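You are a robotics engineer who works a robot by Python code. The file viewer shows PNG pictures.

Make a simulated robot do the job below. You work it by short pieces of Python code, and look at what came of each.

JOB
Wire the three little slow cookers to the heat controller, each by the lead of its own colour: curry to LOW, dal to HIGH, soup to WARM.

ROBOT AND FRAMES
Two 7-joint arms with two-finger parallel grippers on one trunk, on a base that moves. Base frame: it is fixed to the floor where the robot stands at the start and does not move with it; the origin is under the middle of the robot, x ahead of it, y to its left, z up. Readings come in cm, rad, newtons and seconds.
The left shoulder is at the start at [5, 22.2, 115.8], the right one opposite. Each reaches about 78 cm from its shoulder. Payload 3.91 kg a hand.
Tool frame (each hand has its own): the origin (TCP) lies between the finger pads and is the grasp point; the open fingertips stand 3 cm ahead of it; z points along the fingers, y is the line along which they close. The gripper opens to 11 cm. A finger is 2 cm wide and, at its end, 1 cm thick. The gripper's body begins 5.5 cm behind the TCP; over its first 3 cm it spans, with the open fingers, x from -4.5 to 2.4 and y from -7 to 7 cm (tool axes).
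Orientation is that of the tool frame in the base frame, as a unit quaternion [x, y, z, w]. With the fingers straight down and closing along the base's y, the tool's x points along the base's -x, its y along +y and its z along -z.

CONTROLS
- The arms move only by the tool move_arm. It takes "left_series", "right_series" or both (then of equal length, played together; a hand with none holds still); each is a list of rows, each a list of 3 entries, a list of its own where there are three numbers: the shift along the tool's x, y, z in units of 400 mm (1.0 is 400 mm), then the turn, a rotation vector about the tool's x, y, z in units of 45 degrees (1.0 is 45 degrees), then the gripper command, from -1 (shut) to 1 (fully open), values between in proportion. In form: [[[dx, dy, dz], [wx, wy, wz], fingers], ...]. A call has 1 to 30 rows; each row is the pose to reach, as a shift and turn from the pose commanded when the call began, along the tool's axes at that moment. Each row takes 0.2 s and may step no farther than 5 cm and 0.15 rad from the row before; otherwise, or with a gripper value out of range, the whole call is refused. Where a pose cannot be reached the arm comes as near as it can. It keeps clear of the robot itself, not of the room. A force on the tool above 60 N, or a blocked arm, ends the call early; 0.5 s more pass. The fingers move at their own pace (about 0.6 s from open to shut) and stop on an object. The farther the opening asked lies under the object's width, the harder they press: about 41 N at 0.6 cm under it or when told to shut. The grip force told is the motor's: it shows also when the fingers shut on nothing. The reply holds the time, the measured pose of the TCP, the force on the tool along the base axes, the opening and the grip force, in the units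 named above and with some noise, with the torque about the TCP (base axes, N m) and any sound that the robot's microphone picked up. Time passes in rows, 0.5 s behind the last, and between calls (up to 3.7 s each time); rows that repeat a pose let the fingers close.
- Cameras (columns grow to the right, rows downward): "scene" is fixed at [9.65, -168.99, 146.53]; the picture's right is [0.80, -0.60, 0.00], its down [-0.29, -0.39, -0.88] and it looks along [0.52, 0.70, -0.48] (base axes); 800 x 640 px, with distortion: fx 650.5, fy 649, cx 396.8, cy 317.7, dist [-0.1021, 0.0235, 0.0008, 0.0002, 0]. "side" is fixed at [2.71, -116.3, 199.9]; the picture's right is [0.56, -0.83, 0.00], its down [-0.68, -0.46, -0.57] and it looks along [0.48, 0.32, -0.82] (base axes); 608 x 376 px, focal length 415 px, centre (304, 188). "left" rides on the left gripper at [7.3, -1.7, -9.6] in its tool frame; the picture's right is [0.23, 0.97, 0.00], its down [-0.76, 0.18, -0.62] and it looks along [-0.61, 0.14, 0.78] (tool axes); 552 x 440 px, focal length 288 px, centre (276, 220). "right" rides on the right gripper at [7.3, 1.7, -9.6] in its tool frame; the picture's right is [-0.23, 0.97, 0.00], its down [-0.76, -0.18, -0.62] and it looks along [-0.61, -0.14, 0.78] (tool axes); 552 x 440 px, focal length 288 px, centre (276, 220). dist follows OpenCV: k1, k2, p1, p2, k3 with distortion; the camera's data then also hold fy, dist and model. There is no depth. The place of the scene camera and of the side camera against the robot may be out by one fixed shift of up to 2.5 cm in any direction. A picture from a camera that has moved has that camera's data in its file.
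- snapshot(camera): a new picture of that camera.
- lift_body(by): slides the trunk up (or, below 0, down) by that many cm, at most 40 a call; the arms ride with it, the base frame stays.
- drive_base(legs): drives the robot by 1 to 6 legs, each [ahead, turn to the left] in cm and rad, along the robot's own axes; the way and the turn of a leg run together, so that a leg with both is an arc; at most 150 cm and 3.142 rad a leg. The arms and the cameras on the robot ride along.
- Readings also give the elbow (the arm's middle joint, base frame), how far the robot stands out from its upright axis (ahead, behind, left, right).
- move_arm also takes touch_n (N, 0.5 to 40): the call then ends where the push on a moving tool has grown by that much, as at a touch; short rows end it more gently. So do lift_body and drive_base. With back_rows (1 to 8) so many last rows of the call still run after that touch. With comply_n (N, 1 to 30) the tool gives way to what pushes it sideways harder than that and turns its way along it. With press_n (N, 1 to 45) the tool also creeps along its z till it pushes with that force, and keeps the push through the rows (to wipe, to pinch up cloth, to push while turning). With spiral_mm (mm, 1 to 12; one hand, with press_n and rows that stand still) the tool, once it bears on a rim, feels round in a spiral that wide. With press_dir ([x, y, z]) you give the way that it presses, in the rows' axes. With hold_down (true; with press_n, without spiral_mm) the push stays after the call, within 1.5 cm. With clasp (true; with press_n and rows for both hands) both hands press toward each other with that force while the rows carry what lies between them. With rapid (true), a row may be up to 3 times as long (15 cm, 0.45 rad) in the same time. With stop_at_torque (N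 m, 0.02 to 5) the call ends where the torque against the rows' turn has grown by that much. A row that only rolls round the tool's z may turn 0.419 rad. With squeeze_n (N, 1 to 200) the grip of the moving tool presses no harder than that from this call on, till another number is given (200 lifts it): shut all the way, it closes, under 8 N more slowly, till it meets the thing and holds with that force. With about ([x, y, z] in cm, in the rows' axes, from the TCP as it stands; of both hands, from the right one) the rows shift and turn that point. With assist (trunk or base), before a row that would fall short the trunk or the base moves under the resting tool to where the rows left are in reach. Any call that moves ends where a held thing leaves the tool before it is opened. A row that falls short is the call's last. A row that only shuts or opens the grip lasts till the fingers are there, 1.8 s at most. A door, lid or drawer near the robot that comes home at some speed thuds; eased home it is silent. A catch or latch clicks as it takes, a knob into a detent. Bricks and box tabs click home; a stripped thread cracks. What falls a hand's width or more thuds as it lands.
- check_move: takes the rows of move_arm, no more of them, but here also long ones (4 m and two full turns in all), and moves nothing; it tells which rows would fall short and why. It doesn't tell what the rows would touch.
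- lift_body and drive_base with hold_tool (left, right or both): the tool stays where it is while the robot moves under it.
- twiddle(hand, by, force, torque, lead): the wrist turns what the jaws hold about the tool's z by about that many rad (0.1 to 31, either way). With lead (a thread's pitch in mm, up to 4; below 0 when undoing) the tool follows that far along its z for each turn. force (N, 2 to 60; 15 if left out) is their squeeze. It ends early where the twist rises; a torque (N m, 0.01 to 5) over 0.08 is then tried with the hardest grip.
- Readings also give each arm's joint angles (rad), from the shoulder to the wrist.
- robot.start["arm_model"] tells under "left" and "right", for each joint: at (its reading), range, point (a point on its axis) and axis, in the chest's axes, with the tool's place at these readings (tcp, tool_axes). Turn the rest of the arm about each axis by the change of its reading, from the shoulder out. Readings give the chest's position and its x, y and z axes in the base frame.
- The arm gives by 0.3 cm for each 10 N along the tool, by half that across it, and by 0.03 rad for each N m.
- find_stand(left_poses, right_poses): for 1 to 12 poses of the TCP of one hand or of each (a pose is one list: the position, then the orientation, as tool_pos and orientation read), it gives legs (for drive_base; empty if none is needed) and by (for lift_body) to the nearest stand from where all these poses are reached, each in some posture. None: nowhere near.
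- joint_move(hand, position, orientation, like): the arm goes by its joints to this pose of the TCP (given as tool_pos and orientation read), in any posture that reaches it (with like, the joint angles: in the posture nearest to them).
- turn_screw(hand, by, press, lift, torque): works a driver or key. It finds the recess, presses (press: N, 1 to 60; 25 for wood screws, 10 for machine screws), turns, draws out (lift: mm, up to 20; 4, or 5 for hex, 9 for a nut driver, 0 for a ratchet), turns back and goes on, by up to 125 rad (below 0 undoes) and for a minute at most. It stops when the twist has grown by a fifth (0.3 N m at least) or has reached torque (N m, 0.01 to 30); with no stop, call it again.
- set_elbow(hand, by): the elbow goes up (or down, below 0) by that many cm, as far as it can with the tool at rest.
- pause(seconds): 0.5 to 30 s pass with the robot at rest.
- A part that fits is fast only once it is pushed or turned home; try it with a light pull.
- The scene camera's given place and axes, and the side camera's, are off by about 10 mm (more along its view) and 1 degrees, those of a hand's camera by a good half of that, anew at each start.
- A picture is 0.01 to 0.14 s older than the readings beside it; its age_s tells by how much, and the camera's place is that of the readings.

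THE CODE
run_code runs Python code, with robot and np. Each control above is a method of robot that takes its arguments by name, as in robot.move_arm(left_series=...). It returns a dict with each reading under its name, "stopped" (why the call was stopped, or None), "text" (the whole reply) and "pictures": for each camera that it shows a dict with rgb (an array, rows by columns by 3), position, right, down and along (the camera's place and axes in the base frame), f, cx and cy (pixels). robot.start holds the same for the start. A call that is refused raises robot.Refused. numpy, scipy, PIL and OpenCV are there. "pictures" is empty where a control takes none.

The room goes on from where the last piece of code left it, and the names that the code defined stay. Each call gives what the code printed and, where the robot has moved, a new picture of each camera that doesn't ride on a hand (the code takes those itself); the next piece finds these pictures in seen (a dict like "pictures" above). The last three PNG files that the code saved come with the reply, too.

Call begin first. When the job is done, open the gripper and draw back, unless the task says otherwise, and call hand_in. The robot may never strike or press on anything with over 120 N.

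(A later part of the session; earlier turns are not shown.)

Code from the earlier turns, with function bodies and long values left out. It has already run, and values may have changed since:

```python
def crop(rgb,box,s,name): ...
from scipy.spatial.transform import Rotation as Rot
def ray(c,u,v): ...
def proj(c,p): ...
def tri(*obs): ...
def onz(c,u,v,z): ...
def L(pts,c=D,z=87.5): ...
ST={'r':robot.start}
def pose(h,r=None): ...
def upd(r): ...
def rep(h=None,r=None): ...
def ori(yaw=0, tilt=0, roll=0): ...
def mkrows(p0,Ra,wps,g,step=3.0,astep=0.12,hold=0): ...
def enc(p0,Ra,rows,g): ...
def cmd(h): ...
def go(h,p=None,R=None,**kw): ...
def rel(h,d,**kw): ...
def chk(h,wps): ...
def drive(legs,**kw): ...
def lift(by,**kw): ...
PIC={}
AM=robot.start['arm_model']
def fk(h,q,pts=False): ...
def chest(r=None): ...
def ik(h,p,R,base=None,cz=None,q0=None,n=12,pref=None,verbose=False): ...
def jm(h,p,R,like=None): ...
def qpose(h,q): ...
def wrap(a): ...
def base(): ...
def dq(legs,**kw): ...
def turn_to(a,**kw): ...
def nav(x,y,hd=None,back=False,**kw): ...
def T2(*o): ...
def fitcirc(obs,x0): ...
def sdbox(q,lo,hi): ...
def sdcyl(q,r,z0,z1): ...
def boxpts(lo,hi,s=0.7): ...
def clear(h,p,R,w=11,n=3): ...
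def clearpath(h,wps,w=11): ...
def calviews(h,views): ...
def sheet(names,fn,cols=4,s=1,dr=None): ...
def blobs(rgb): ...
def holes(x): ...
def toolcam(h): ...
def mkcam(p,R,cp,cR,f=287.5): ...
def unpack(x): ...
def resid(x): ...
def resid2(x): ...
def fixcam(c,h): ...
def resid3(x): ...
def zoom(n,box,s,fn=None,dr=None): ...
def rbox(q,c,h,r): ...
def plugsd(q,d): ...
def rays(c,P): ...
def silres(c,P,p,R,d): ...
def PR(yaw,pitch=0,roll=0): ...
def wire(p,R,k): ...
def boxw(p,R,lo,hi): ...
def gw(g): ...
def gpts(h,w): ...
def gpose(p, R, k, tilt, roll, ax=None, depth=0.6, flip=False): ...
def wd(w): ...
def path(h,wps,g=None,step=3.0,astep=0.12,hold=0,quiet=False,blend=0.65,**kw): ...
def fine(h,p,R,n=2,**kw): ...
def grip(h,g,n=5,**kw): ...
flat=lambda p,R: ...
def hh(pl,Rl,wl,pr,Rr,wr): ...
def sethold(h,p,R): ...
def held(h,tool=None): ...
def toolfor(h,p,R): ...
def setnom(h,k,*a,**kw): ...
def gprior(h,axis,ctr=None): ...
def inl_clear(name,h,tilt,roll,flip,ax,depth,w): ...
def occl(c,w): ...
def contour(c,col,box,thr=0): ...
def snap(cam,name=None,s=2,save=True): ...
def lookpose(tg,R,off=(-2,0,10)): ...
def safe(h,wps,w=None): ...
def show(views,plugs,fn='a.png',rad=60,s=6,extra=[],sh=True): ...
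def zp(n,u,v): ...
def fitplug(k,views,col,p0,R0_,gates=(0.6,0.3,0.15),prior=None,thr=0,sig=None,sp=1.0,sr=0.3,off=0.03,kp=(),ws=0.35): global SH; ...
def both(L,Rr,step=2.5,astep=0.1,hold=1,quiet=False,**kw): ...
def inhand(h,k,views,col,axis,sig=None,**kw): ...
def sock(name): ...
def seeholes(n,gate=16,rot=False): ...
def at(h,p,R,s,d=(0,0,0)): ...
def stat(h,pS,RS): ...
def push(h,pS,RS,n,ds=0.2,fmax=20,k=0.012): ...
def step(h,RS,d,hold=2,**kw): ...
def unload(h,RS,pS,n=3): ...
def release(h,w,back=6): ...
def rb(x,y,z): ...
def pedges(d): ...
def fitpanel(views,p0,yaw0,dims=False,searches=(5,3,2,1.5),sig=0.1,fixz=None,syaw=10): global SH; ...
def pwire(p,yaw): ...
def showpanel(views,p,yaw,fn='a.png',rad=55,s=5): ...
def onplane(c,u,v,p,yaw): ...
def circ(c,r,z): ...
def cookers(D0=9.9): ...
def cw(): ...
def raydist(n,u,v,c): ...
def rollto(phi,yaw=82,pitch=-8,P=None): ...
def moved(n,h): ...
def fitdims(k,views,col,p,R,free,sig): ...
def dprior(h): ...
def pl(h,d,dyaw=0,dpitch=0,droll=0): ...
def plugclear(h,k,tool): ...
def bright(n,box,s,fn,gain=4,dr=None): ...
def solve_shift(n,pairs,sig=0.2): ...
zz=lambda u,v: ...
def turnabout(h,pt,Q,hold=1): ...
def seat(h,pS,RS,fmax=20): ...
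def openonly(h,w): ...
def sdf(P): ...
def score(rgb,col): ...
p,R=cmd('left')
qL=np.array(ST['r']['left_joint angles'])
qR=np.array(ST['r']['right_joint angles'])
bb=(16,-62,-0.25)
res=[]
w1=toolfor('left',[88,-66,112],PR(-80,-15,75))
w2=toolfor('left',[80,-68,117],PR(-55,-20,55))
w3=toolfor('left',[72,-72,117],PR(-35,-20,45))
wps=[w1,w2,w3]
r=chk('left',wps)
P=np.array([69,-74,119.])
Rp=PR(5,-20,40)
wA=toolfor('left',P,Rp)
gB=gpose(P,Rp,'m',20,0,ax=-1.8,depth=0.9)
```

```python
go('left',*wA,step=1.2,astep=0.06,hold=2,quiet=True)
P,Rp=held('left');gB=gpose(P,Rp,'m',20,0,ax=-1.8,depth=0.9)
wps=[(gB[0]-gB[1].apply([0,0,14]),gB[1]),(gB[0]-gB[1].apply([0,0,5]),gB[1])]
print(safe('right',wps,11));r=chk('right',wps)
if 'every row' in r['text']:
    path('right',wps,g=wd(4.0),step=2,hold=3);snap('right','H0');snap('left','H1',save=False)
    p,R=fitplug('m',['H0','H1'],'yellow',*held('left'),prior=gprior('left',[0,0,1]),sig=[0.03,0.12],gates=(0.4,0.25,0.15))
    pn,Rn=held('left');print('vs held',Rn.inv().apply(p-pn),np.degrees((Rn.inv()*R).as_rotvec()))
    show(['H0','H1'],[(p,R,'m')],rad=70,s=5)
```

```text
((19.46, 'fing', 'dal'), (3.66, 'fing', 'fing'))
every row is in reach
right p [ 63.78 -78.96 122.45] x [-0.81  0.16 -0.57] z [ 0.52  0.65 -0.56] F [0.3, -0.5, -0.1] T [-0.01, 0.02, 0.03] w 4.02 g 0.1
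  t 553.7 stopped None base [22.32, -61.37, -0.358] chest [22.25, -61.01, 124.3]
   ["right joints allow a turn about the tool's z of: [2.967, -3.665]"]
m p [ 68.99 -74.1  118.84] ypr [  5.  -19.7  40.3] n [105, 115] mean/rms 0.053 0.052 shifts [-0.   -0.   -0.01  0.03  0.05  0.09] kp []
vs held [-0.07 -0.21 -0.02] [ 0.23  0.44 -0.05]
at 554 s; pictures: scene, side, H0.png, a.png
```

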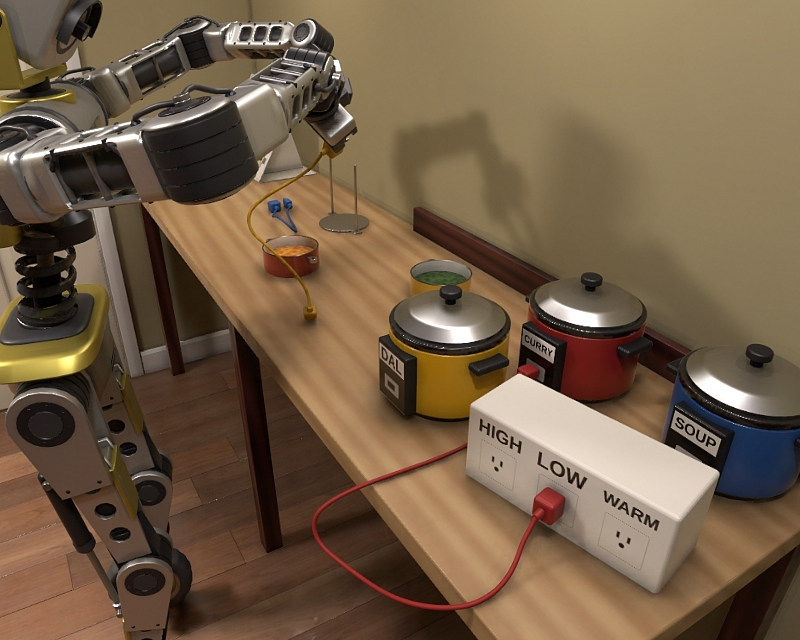

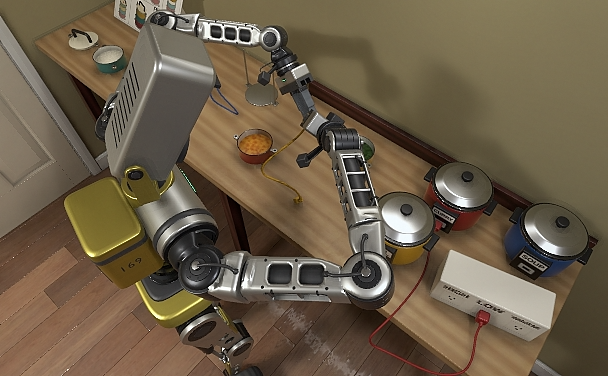

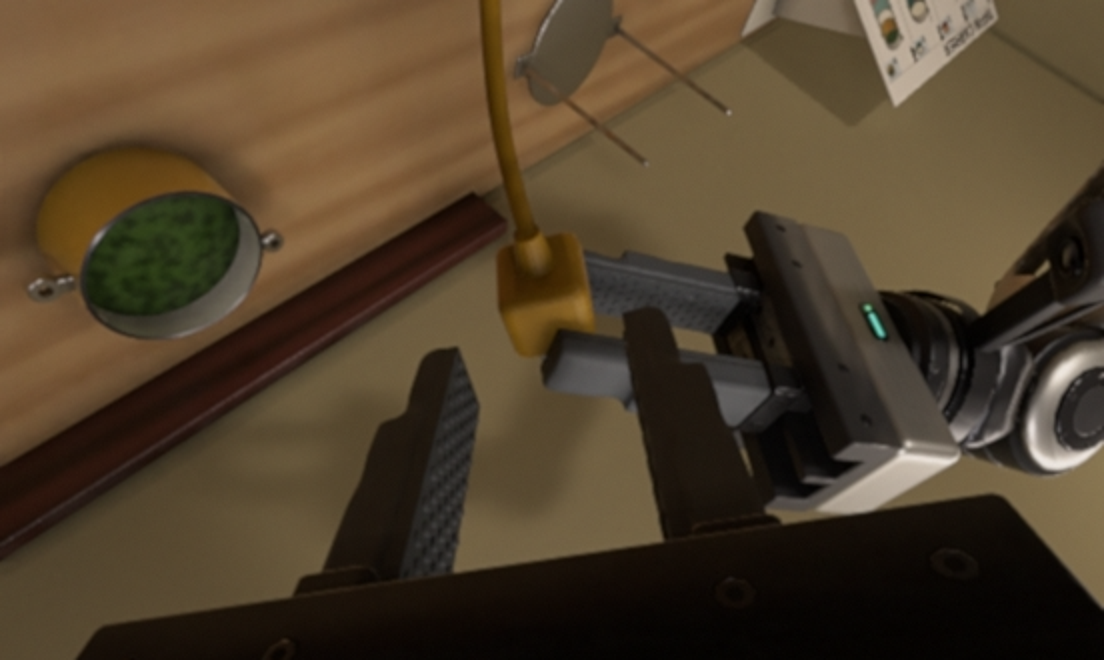

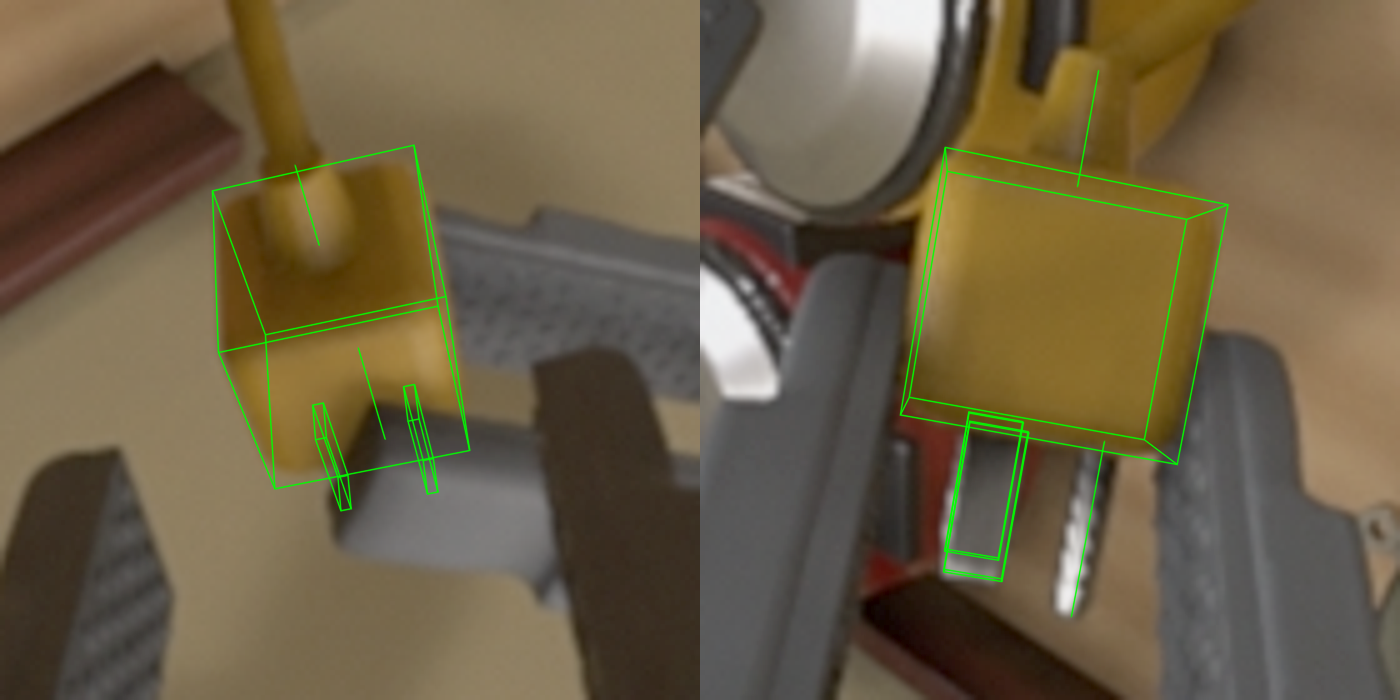

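```python
gB=gpose(p,R,'m',20,0,ax=-1.8,depth=0.9)
fine('right',gB[0]-gB[1].apply([0,0,4]),gB[1],n=1)
go('right',*gB,step=0.5,touch_n=4,hold=2);print(gB[0])
snap('right','H2',save=False);snap('left','H3',save=False)
p2,R2=fitplug('m',['H2','H3','H0'],'yellow',p,R,prior=gprior('left',[0,0,1]),sig=[0.02,0.12,0.12],gates=(0.3,0.2,0.12))
setnom('right','m',20,0,ax=-1.8,depth=0.9);pn,Rn=held('right');print('vs nominal',Rn.inv().apply(p2-pn),np.degrees((Rn.inv()*R2).as_rotvec()))
show(['H2','H3'],[(p2,R2,'m')],rad=80,s=5)
```

```text
right p [ 66.38 -75.64 119.6 ] x [-0.81  0.15 -0.56] z [ 0.51  0.65 -0.56] F [-0.5, -0.1, -0.8] T [-0.02, -0.01, -0.02] w 4.02 g 0.1
  t 557.0 stopped None base [22.32, -61.36, -0.358] chest [22.25, -61.0, 124.3]
   ["right joints allow a turn about the tool's z of: [2.967, -3.665]"]
[ 66.23 -75.62 119.41]
m p [ 69.17 -73.98 118.92] ypr [  4.8 -20.   40.3] n [107, 79, 103] mean/rms 0.036 0.029 shifts [ 0.   -0.    0.01 -0.14  0.01 -0.04 -0.04 -0.05 -0.15] kp []
vs nominal [ 0.01  0.04 -0.18] [ 0.06 -0.46  0.34]
at 557 s; pictures: scene, side, a.png
```

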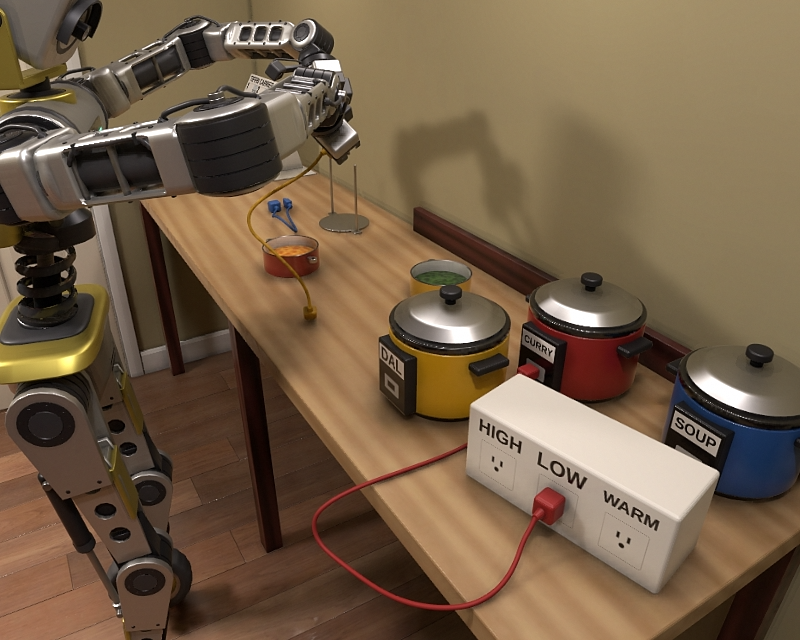

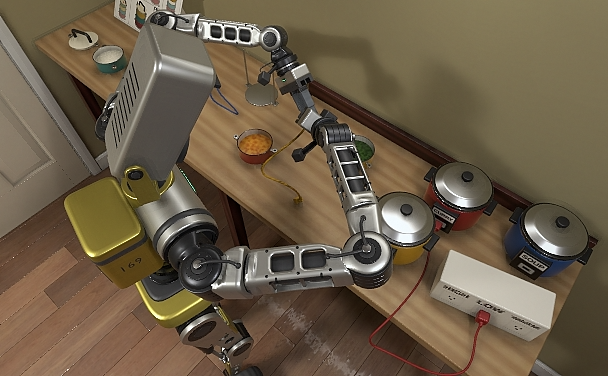

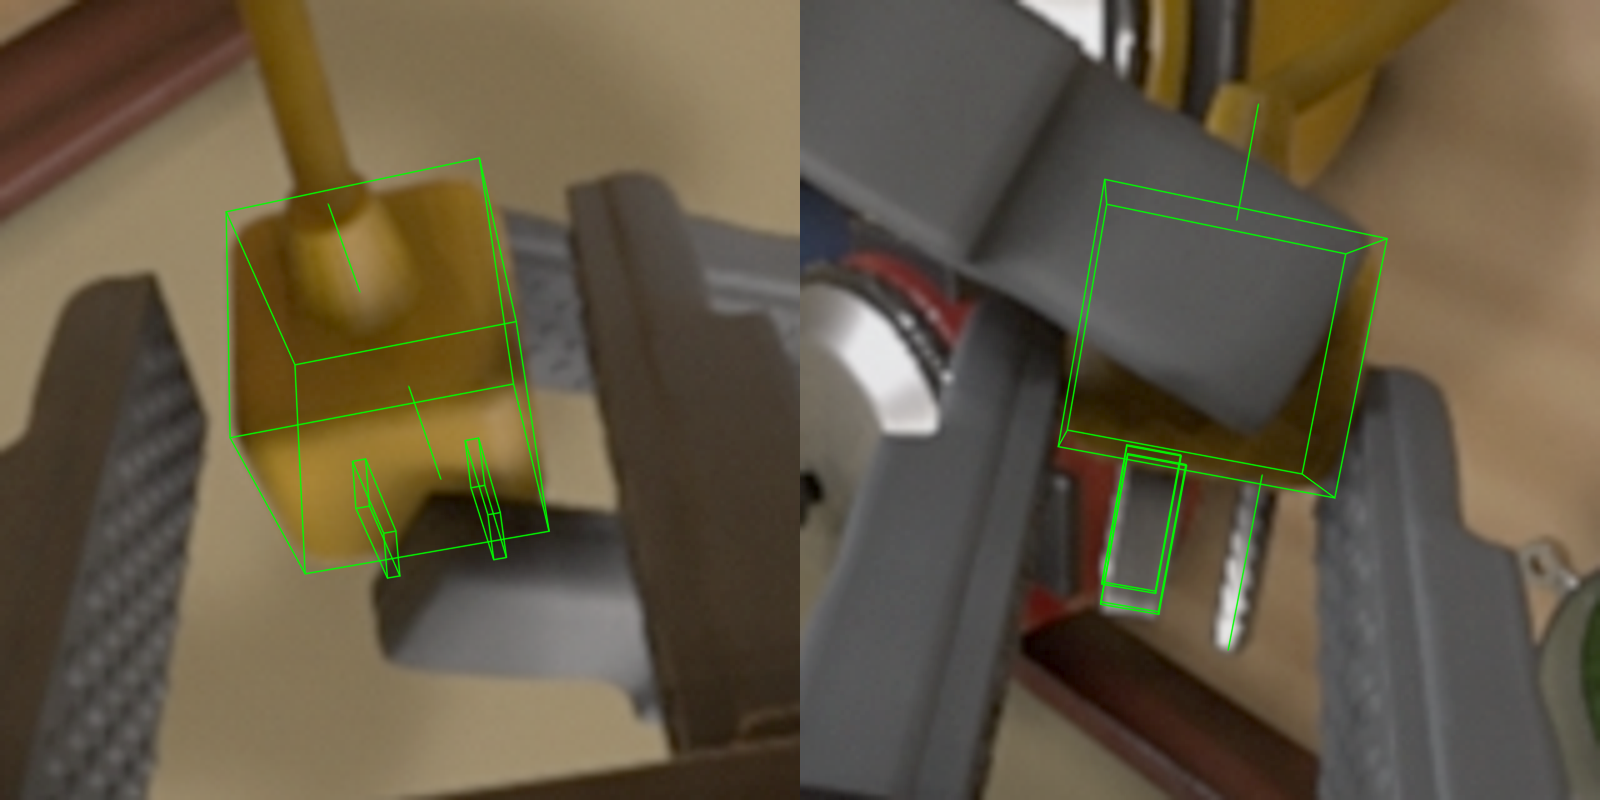

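```python
grip('right',-1,n=6);rep('left')
if 2.55<ST['r']['right_width']<2.8:
    openonly('left',4.2);snap('left','H4',save=False);snap('right','H5',save=False)
    sethold('right',p2,R2);p,R=inhand('right','m',['H5','H4'],'yellow',[0,1,0],sp=0.2,sr=0.05)
    pl_,Rl_=cmd('left');go('left',pl_-Rl_.apply([0,0,5]),Rl_,step=0.6,touch_n=5,hold=2)
    snap('left','H6',save=False);snap('right','H7',save=False)
    p,R=inhand('right','m',['H7','H6'],'yellow',[0,1,0],sp=0.2,sr=0.05)
    show(['H7','H6'],[(p,R,'m')],rad=70,s=6)
```

```text
right p [ 66.37 -75.64 119.61] x [-0.81  0.15 -0.56] z [ 0.51  0.65 -0.56] F [-0.5, 0.8, 0.4] T [0.01, 0.01, 0.04] w 2.69 g 41.5
  t 558.8 stopped None base [22.32, -61.37, -0.358] chest [22.26, -61.01, 124.3]
   ["right joints allow a turn about the tool's z of: [2.967, -3.665]"]
left p [ 69.29 -72.11 120.6 ] x [-0.95  0.3   0.01] z [-0.22 -0.68 -0.7 ] F [0.2, 0.1, -1.0] T [0.0, -0.05, 0.04] w 2.88 g 41.1
  t 558.8 stopped None base [22.32, -61.37, -0.358] chest [22.26, -61.01, 124.3]
   ["right joints allow a turn about the tool's z of: [2.967, -3.665]"]
m p [ 69.12 -74.02 118.92] ypr [  4.8 -19.9  40.1] n [52, 143] mean/rms 0.043 0.045 shifts [ 0.   -0.    0.   -0.1   0.1  -0.02] kp []
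  vs held: d [-0.05 -0.01  0.04] rot [-0.2  0.1 -0.1]
left p [ 70.33 -68.81 123.99] x [-0.95  0.3   0.01] z [-0.22 -0.69 -0.69] F [0.2, -0.2, 0.0] T [0.01, 0.01, -0.01] w 4.17 g 0.0
  t 562.6 stopped None base [22.32, -61.37, -0.358] chest [22.26, -61.01, 124.27]
   ["left joints allow a turn about the tool's z of: [4.014, -2.443]"]
m p [ 69.1  -74.06 118.94] ypr [  4.7 -20.1  40.3] n [104, 83] mean/rms 0.037 0.034 shifts [ 0.    0.    0.   -0.13  0.04 -0.04] kp []
  vs held: d [-0.06 -0.02  0.1 ] rot [-0.1 -0.1 -0.1]
at 563 s; pictures: scene, side, a.png
```

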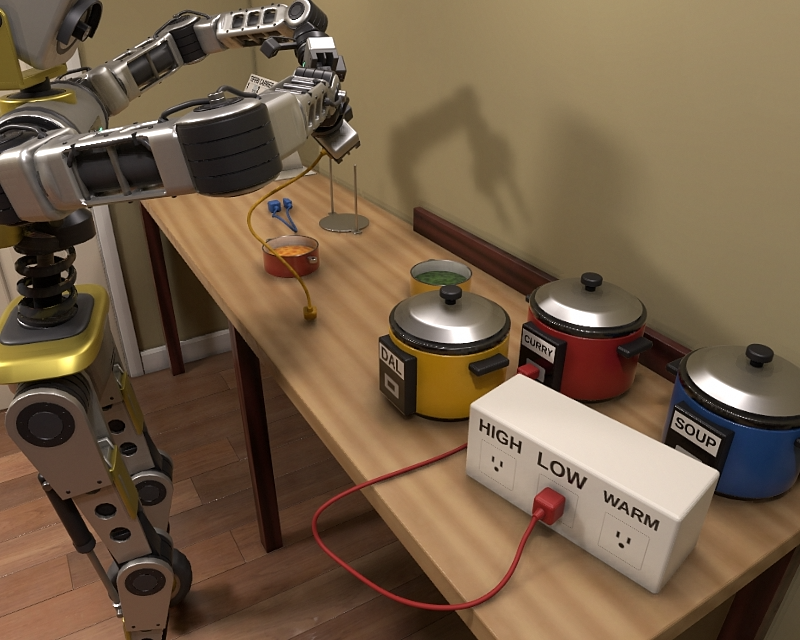

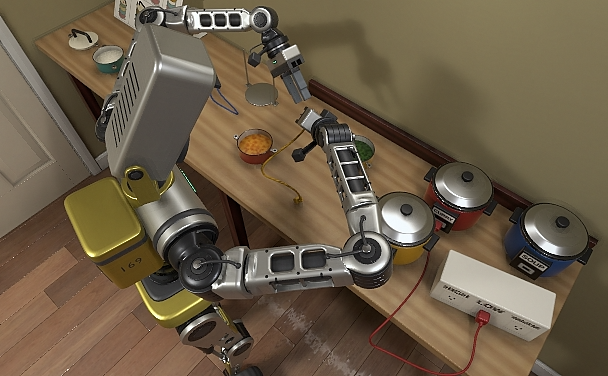

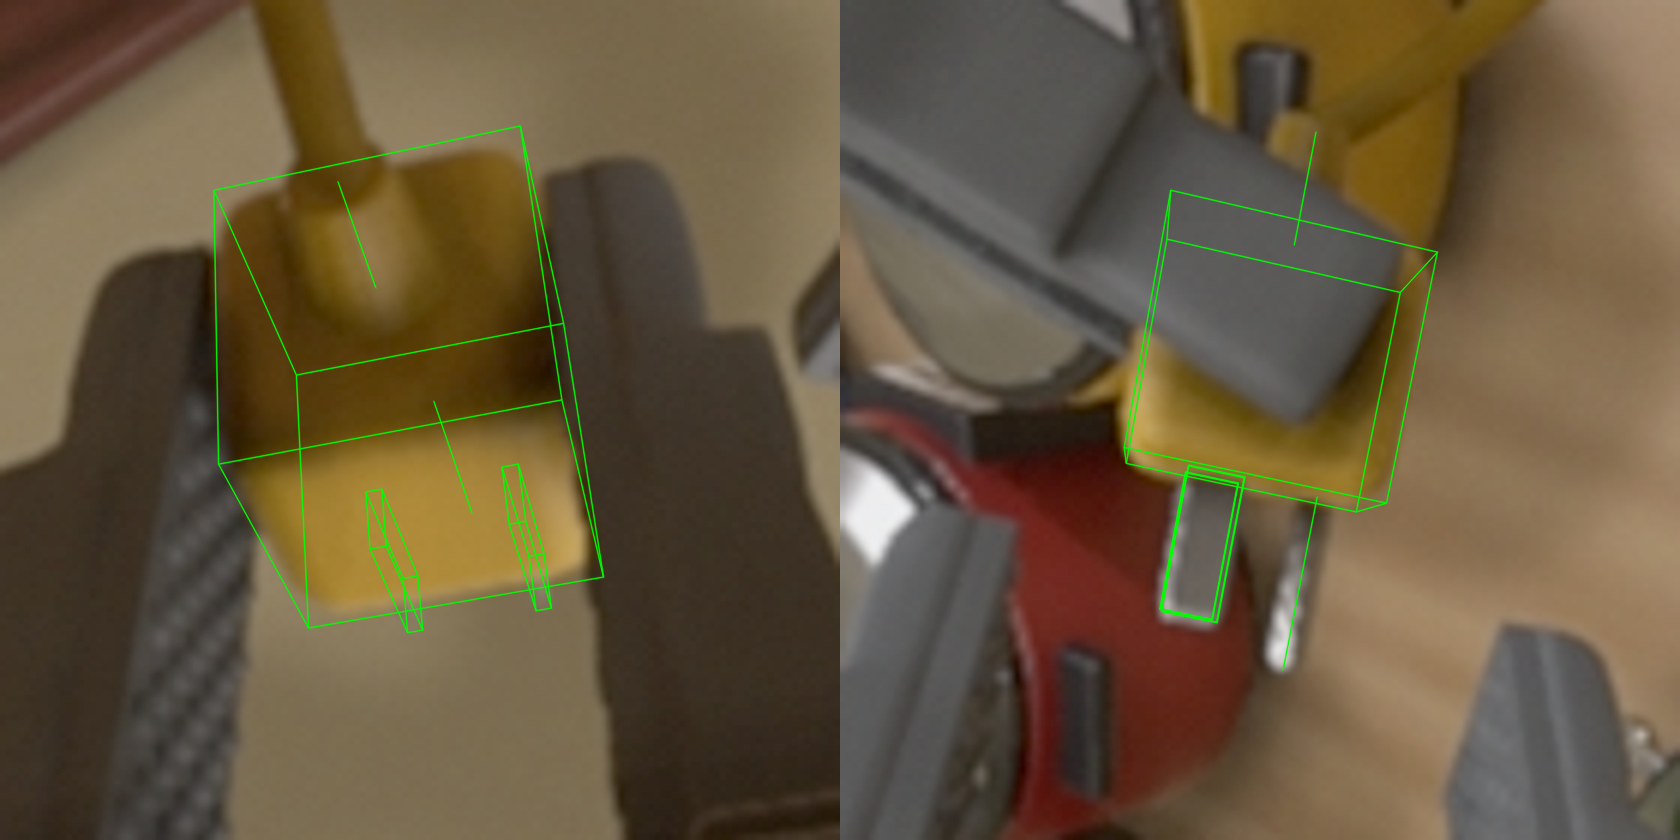

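```python
pn,Rn=held('right');sethold('right',(pn+p)/2,Rn)
pl_,Rl_=cmd('left');wps=[(pl_-Rl_.apply([0,0,5]),Rl_),([64,-52,122],ori(-60,35,0))]
print(safe('left',wps));r=chk('left',wps)
path('left',wps,step=2,hold=1,quiet=True)
w=toolfor('right',[72,-78,122],PR(0,-10,15));print(safe('right',[w]));r=chk('right',[w])
if 'every row' in r['text']: go('right',*w,step=1,astep=0.05,hold=5)
rep('left');snap('left','S0')
```

```text
((25.04, 'wrist', 'wall'), (5.33, 'fing', 'fing'))
every row is in reach
((24.44, 'body', 'dal'), (17.54, 'fing', 'fing'))
every row is in reach
right p [ 69.13 -78.77 123.55] x [-0.87  0.09 -0.49] z [ 0.5   0.24 -0.83] F [-0.1, 0.4, -0.4] T [0.04, -0.02, -0.03] w 2.67 g 40.9
  t 569.3 stopped None base [22.32, -61.36, -0.358] chest [22.26, -61.01, 124.27]
   ["right joints allow a turn about the tool's z of: [2.618, -3.84]"]
left p [ 64.03 -52.   122.03] x [-0.41  0.71 -0.58] z [ 0.29 -0.5  -0.82] F [-0.5, 0.5, -0.2] T [-0.01, -0.03, -0.03] w 4.17 g 0.1
  t 569.3 stopped None base [22.32, -61.36, -0.358] chest [22.26, -61.01, 124.27]
   ["right joints allow a turn about the tool's z of: [2.618, -3.84]"]
at 569 s; pictures: scene, side, S0.png
```

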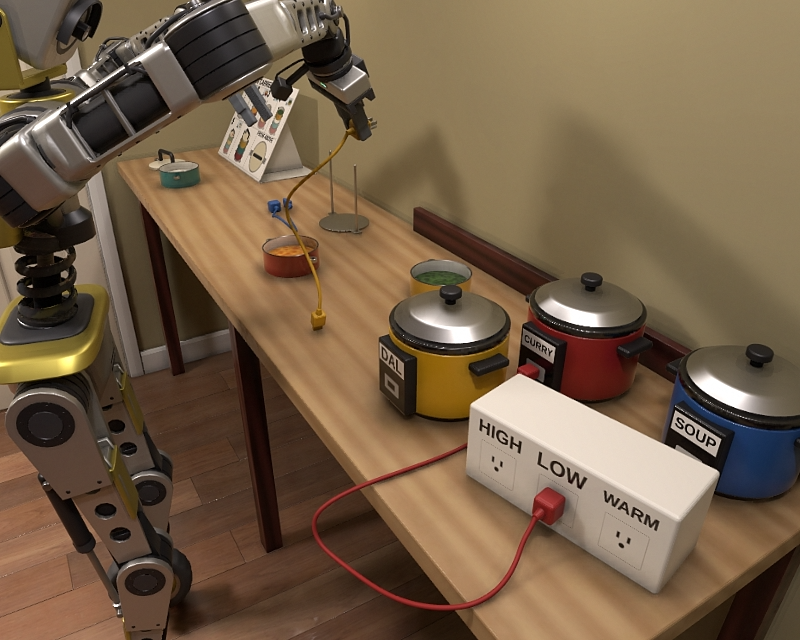

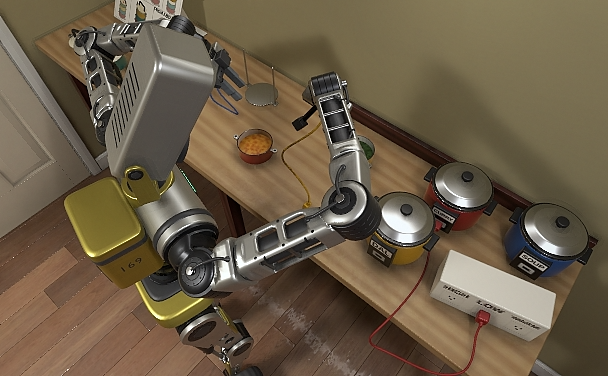

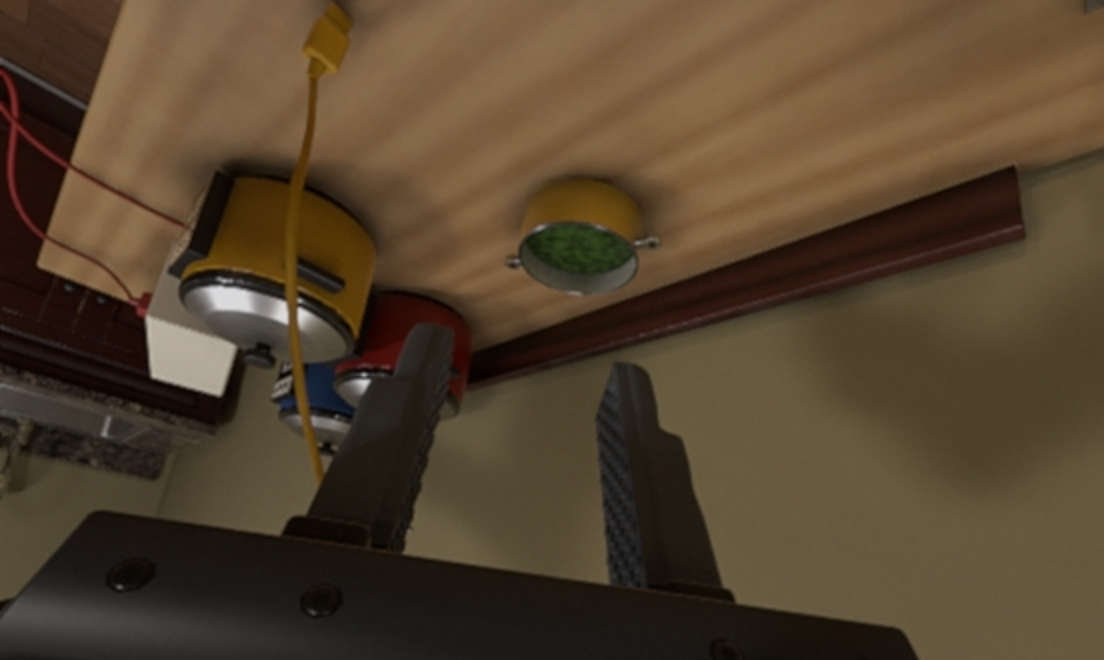

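```python
print(tri((PIC['S0'],327/2,42/2),(seen['scene'],318,320),(seen['side'],308,203)))
w=toolfor('right',[76,-76,131],PR(0,-25,15));print(safe('right',[w]));r=chk('right',[w])
if 'every row' in r['text']: go('right',*w,step=0.8,astep=0.04,hold=8)
robot.pause(seconds=2)
a=snap('scene','sc',s=1);b=snap('side','sd',s=2);snap('left','S1')
```

```text
(array([ 60.82, -77.95,  89.78]), array([0.42, 1.16, 1.54]))
((28.12, 'fing', 'wall'), (20.35, 'body', 'body'))
every row is in reach
right p [ 72.92 -76.33 131.8 ] x [-0.72  0.09 -0.69] z [ 0.69  0.24 -0.69] F [0.6, 0.3, -0.4] T [-0.01, -0.02, -0.04] w 2.67 g 40.5
  t 573.4 stopped None base [22.32, -61.37, -0.358] chest [22.26, -61.01, 124.31]
   ["right joints allow a turn about the tool's z of: [2.618, -3.84]"]
at 575 s; pictures: scene, side, sc.png, sd.png, S1.png
```

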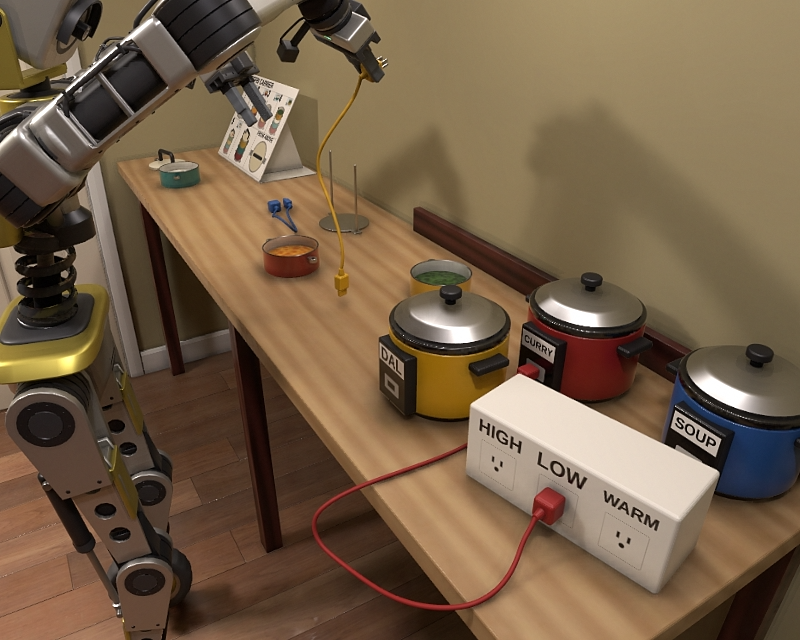

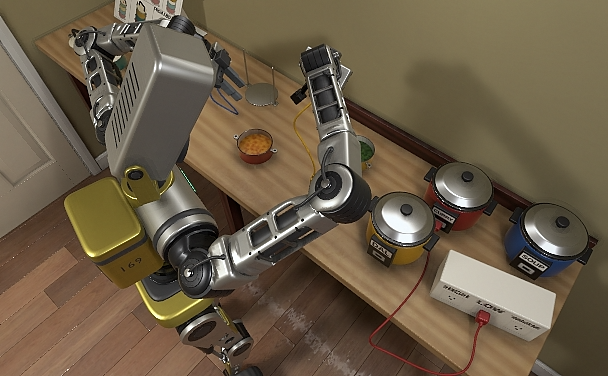

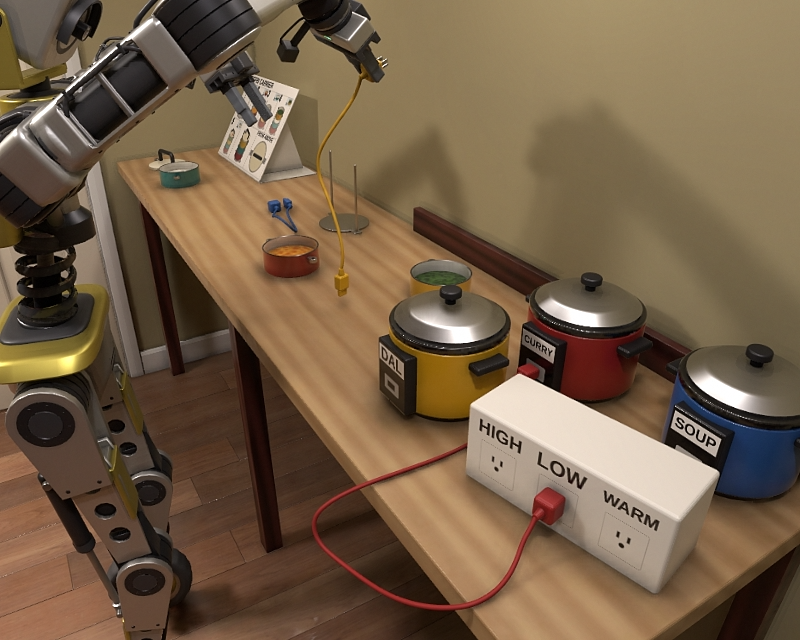

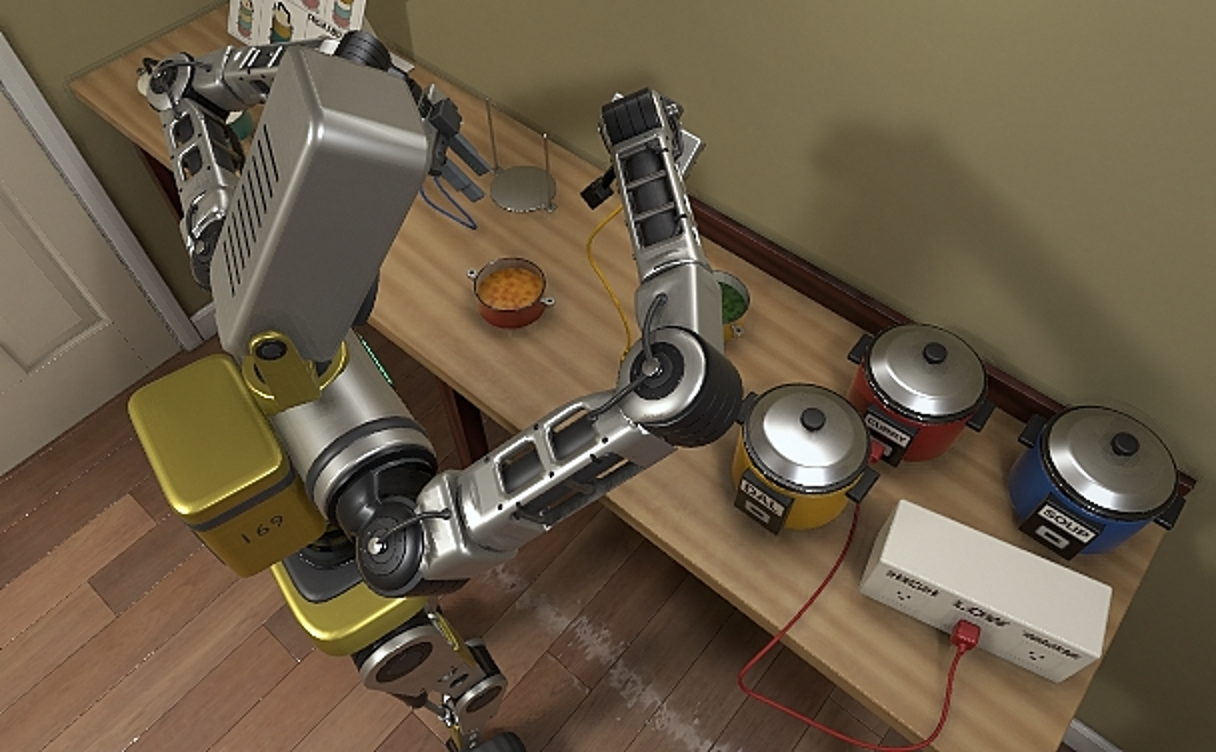

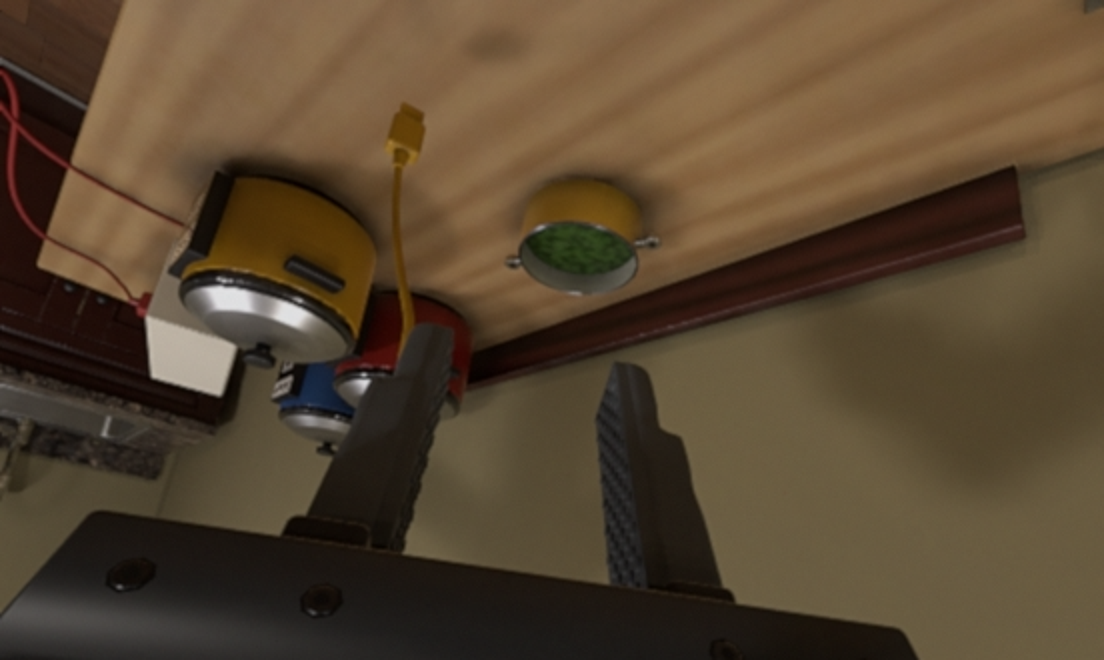

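```python
tg,e=tri((PIC['S1'],406/2,135/2),(PIC['sc'],341,281));print(tg,e)
V=[lookpose(tg,ori(-70,50,0),off=(-2,0,13)),lookpose(tg,ori(-10,50,0),off=(-2,0,13))]
for i,(p,R) in enumerate(V):
    s=safe('left',[(p,R)]);print(p,s);r=chk('left',[(p,R)])
    if 'every row' in r['text'] and s[0][0]>4 and s[1][0]>5:
        go('left',p,R,step=2,hold=2,quiet=True);snap('left','S%d'%(i+2));print(ST['r']['left_elbow'],ST['r']['left_joint angles'])
```

```text
[ 66.46 -75.93  94.51] [0.2 0.2]
[ 62.61 -65.36 101.34] ((8.83, 'cam', 'rbowl'), (19.78, 'body', 'cam'))
every row is in reach
[58.65, -24.46, 122.36] [1.525, 1.056, -1.957, 2.328, 0.578, -0.578, 0.904]
[ 55.38 -73.97 101.34] ((11.19, 'cam', 'rbowl'), (19.76, 'wrist', 'cam'))
every row is in reach
[62.11, -52.0, 117.42] [1.375, 0.072, -1.833, 2.133, 0.564, -2.011, 2.175]
at 581 s; pictures: scene, side, S2.png, S3.png
```

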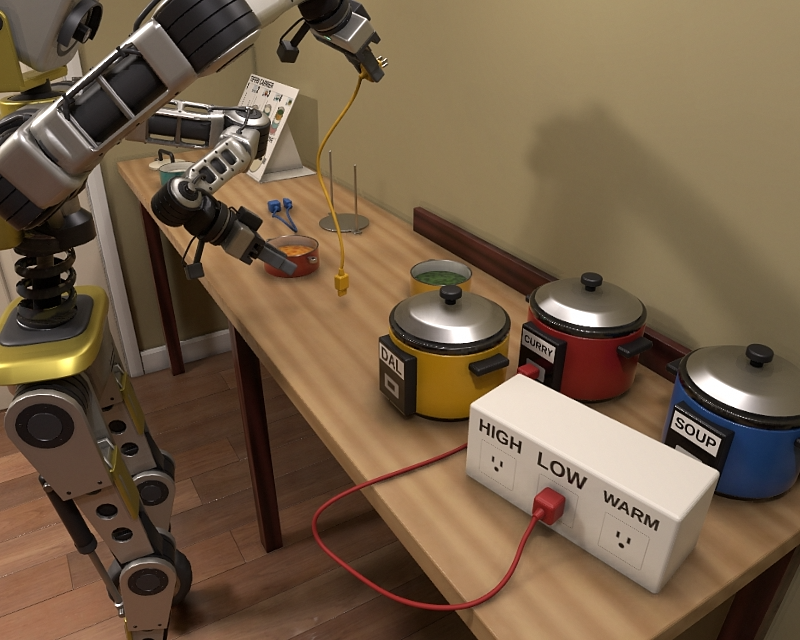

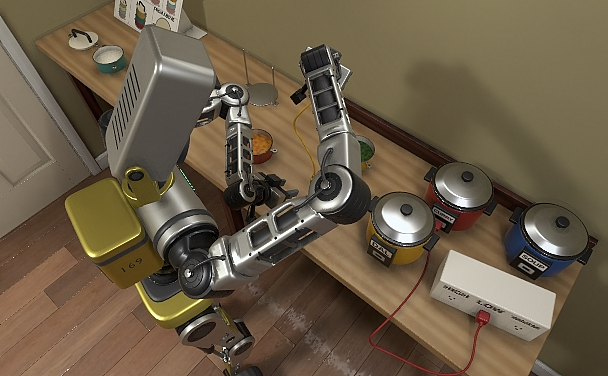

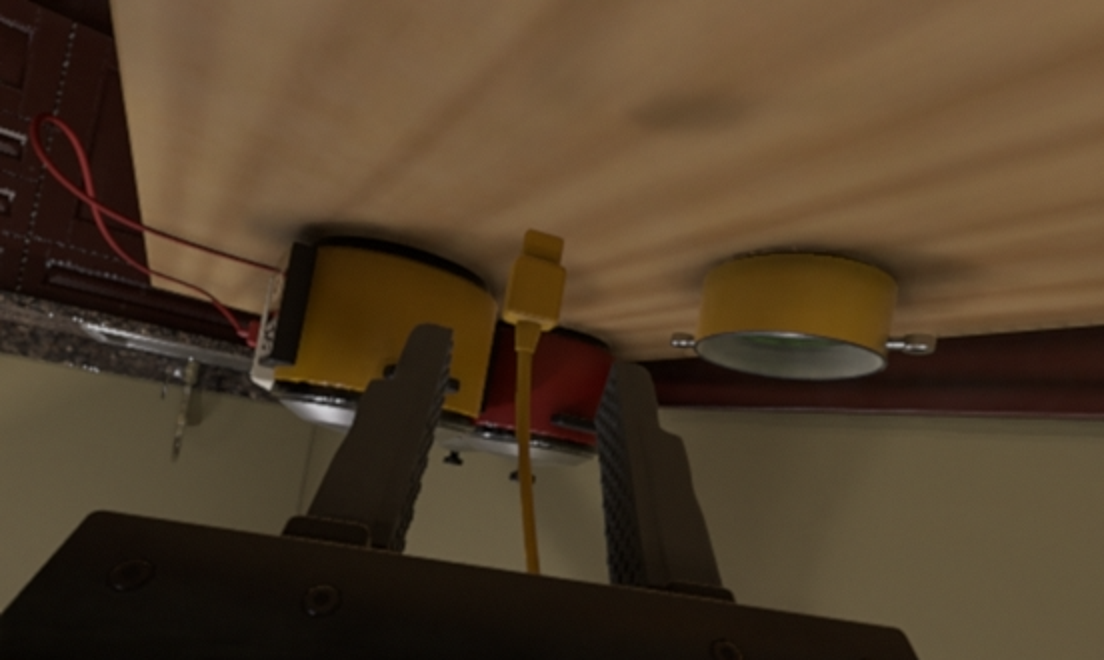

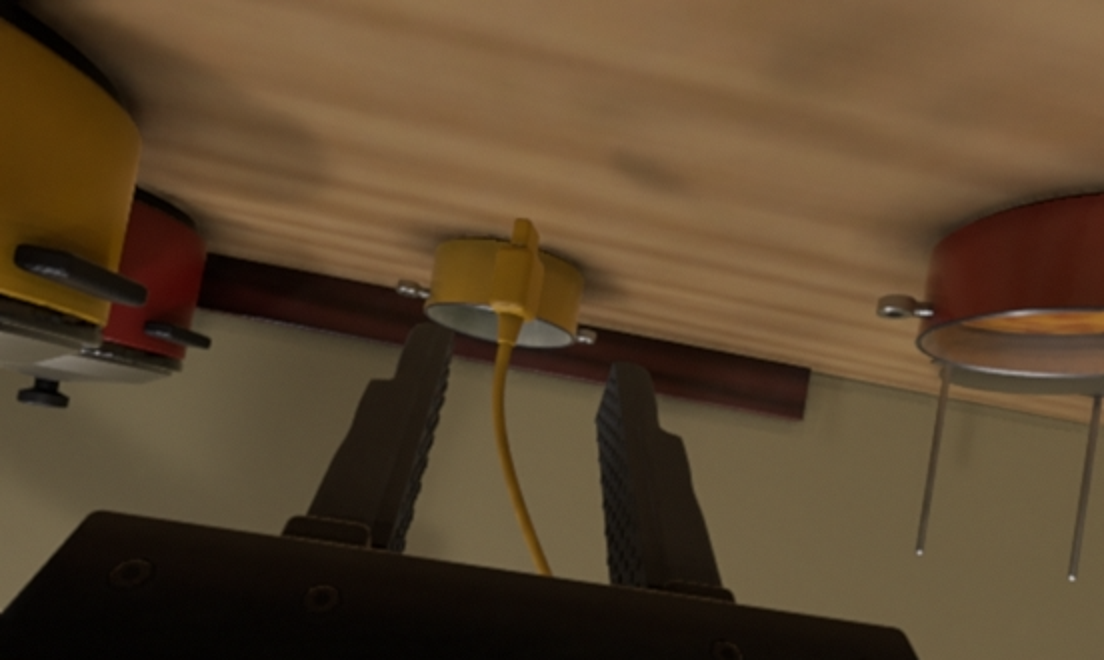

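```python
tail,e1=T2(('S2',525,349),('S3',506,342),('S1',399,166));tip,e2=T2(('S2',545,233),('S3',524,220),('S1',413,106));print(tail,e1,tip,e2,np.linalg.norm(tip-tail))
def Rau(a,u):
    a=np.array(a,float);a/=np.linalg.norm(a);u=np.array(u,float);u=u-a*(u@a);u/=np.linalg.norm(u);return Rot.from_matrix(np.c_[a,np.cross(u,a),u])
a=(tip-tail)/np.linalg.norm(tip-tail);Rs=Rau(a,[0,1,0]);ps=tip-1.22*a
c1=T2(('S2',527,232),('S3',520,219))[0];c2=T2(('S2',563,240),('S3',538,236))[0];print(c1,c2)
ps,Rs=fitplug('s',['S2','S3','S1'],'yellow',ps,Rs,gates=(0.3,0.2,0.12),kp=[('S2',np.array([1.22,0,0]),np.array([545,233])/2),('S3',np.array([-3.8,0,0]),np.array([506,342])/2),('S2',np.array([-3.8,0,0]),np.array([525,349])/2)])
print(Rs.as_matrix().round(2));show(['S2','S3'],[(ps,Rs,'s')],rad=50,s=8)
for az in (0,-20,-40):
    Q=Rot.from_euler('z',az,degrees=True);g=gpose(ps+[0,0,6],Q*Rs,'s',18,0,ax=-1.65,depth=0.6);print(az,g[0],clear('left',*g,3.6,2));ik('left',*g,verbose=True)
```

```text
[ 66.84 -76.56  96.86] [0.06 0.09 0.04] [ 66.83 -76.7   91.43] [0.04 0.09 0.11] 5.438091624578513
[ 66.05 -76.8   91.72] [ 67.53 -76.11  91.76]
s p [ 66.74 -76.46  93.08] ypr [143.   88.9  46.2] n [94, 70, 78] mean/rms 0.04 0.042 shifts [-0.02  0.11 -0.1  -0.02 -0.06  0.05  0.04 -0.05  0.06] kp [-0.6  2.7  0.4 -0.6  0.6 -1.1]
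[[-0.02 -0.99 -0.12]
 [ 0.01 -0.12  0.99]
 [-1.    0.01  0.01]]
0 [ 66.5  -74.22 101.5 ] [(9.88, 'wrist', 'rbowl'), (10.05, 'body', 'rbowl')]
   0.0011 [ 0.63  0.75 -0.96  1.92 -1.85  0.45 -0.37] elbow [ 54.98 -29.11 106.13]
   0.0017 [ 1.29  0.85 -1.8   1.92 -0.45 -0.06 -1.42] elbow [ 61.18 -29.5  117.71]
   0.0057 [ 0.42  0.6  -0.67  1.92  1.25 -0.66  2.65] elbow [ 51.42 -31.29 101.6 ]
   0.0063 [ 1.36  0.83 -1.88  1.92  2.24  0.09  2.2 ] elbow [ 61.62 -29.91 118.87]
-20 [ 67.28 -74.28 101.5 ] [(9.74, 'wrist', 'rbowl'), (9.98, 'body', 'rbowl')]
   0.0002 [ 0.79  0.7  -1.01  1.64 -1.1   0.75 -1.14] elbow [ 57.59 -31.45 107.83]
   0.0002 [ 0.64  0.61 -0.78  1.64 -1.29  0.9  -1.06] elbow [ 55.56 -32.86 104.56]
   0.0009 [ 1.21  0.78 -1.61  1.64 -0.48  0.52 -1.53] elbow [ 61.35 -31.01 115.86]
   0.0022 [ 0.56  0.53 -0.65  1.65  1.75 -0.99  2.11] elbow [ 54.18 -34.17 102.65]
-40 [ 67.99 -74.59 101.5 ] [(10.37, 'wrist', 'rbowl'), (10.54, 'body', 'rbowl')]
   0.0007 [ 1.01  0.57 -1.19  1.28 -0.78  1.15 -1.49] elbow [ 60.96 -36.4  110.75]
   0.0008 [ 1.13  0.6  -1.4   1.28 -0.6   1.08 -1.59] elbow [ 62.06 -36.12 113.34]
at 581 s; pictures: a.png
```

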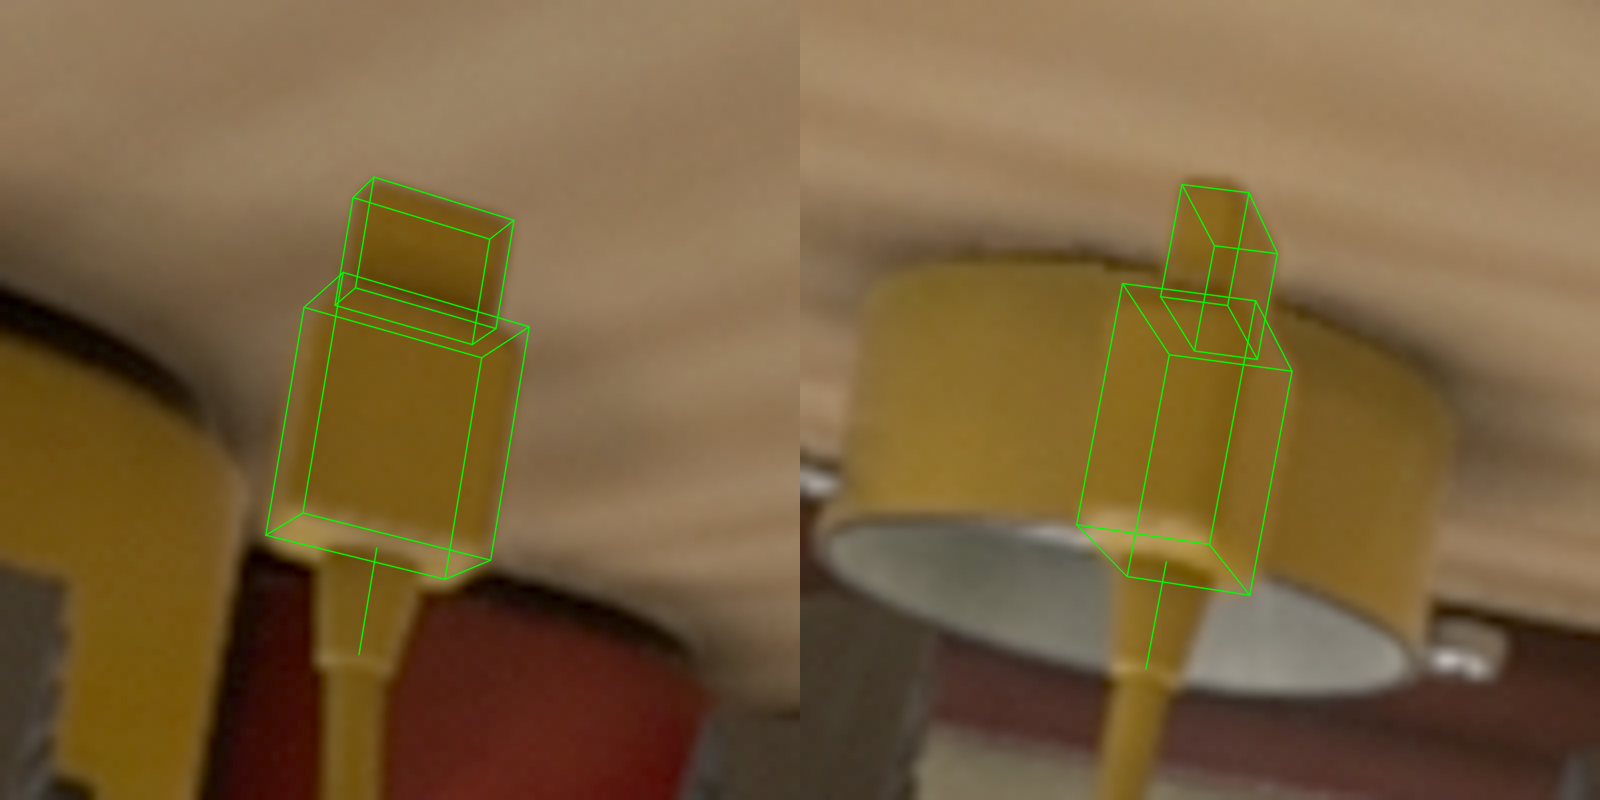

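```python
wps=[([56,-64,110],ori(-10,30,0)),([62,-50,112],ori(10,0,0))]
print(safe('left',wps));r=chk('left',wps)
if 'every row' in r['text']: path('left',wps,step=2,quiet=True)
w=toolfor('right',[76,-79,138],PR(-20,-35,15));print(safe('right',[w]));r=chk('right',[w])
if 'every row' in r['text']: go('right',*w,step=0.6,astep=0.03,hold=6)
wps=[([68,-48,112],ori(77,0,0)),([70,-56,110],ori(77,-40,0)),([70,-62,106],ori(77,-72,0))]
print(safe('left',wps));r=chk('left',wps)
```

```text
((13.05, 'fing', 'table'), (11.44, 'wrist', 'cam'))
every row is in reach
((27.92, 'fing', 'wall'), (16.31, 'wrist', 'cam'))
every row is in reach
right p [ 72.82 -78.47 138.23] x [-0.52  0.28 -0.81] z [ 0.83 -0.04 -0.55] F [0.4, 0.8, -1.3] T [0.01, 0.01, 0.03] w 2.67 g 41.0
  t 588.4 stopped None base [22.32, -61.37, -0.358] chest [22.34, -61.05, 124.22]
   ["right joints allow a turn about the tool's z of: [1.571, -4.189]"]
((10.98, 'body', 'rbowl'), (16.6, 'wrist', 'cam'))
every row is in reach
at 589 s; pictures: scene, side
```

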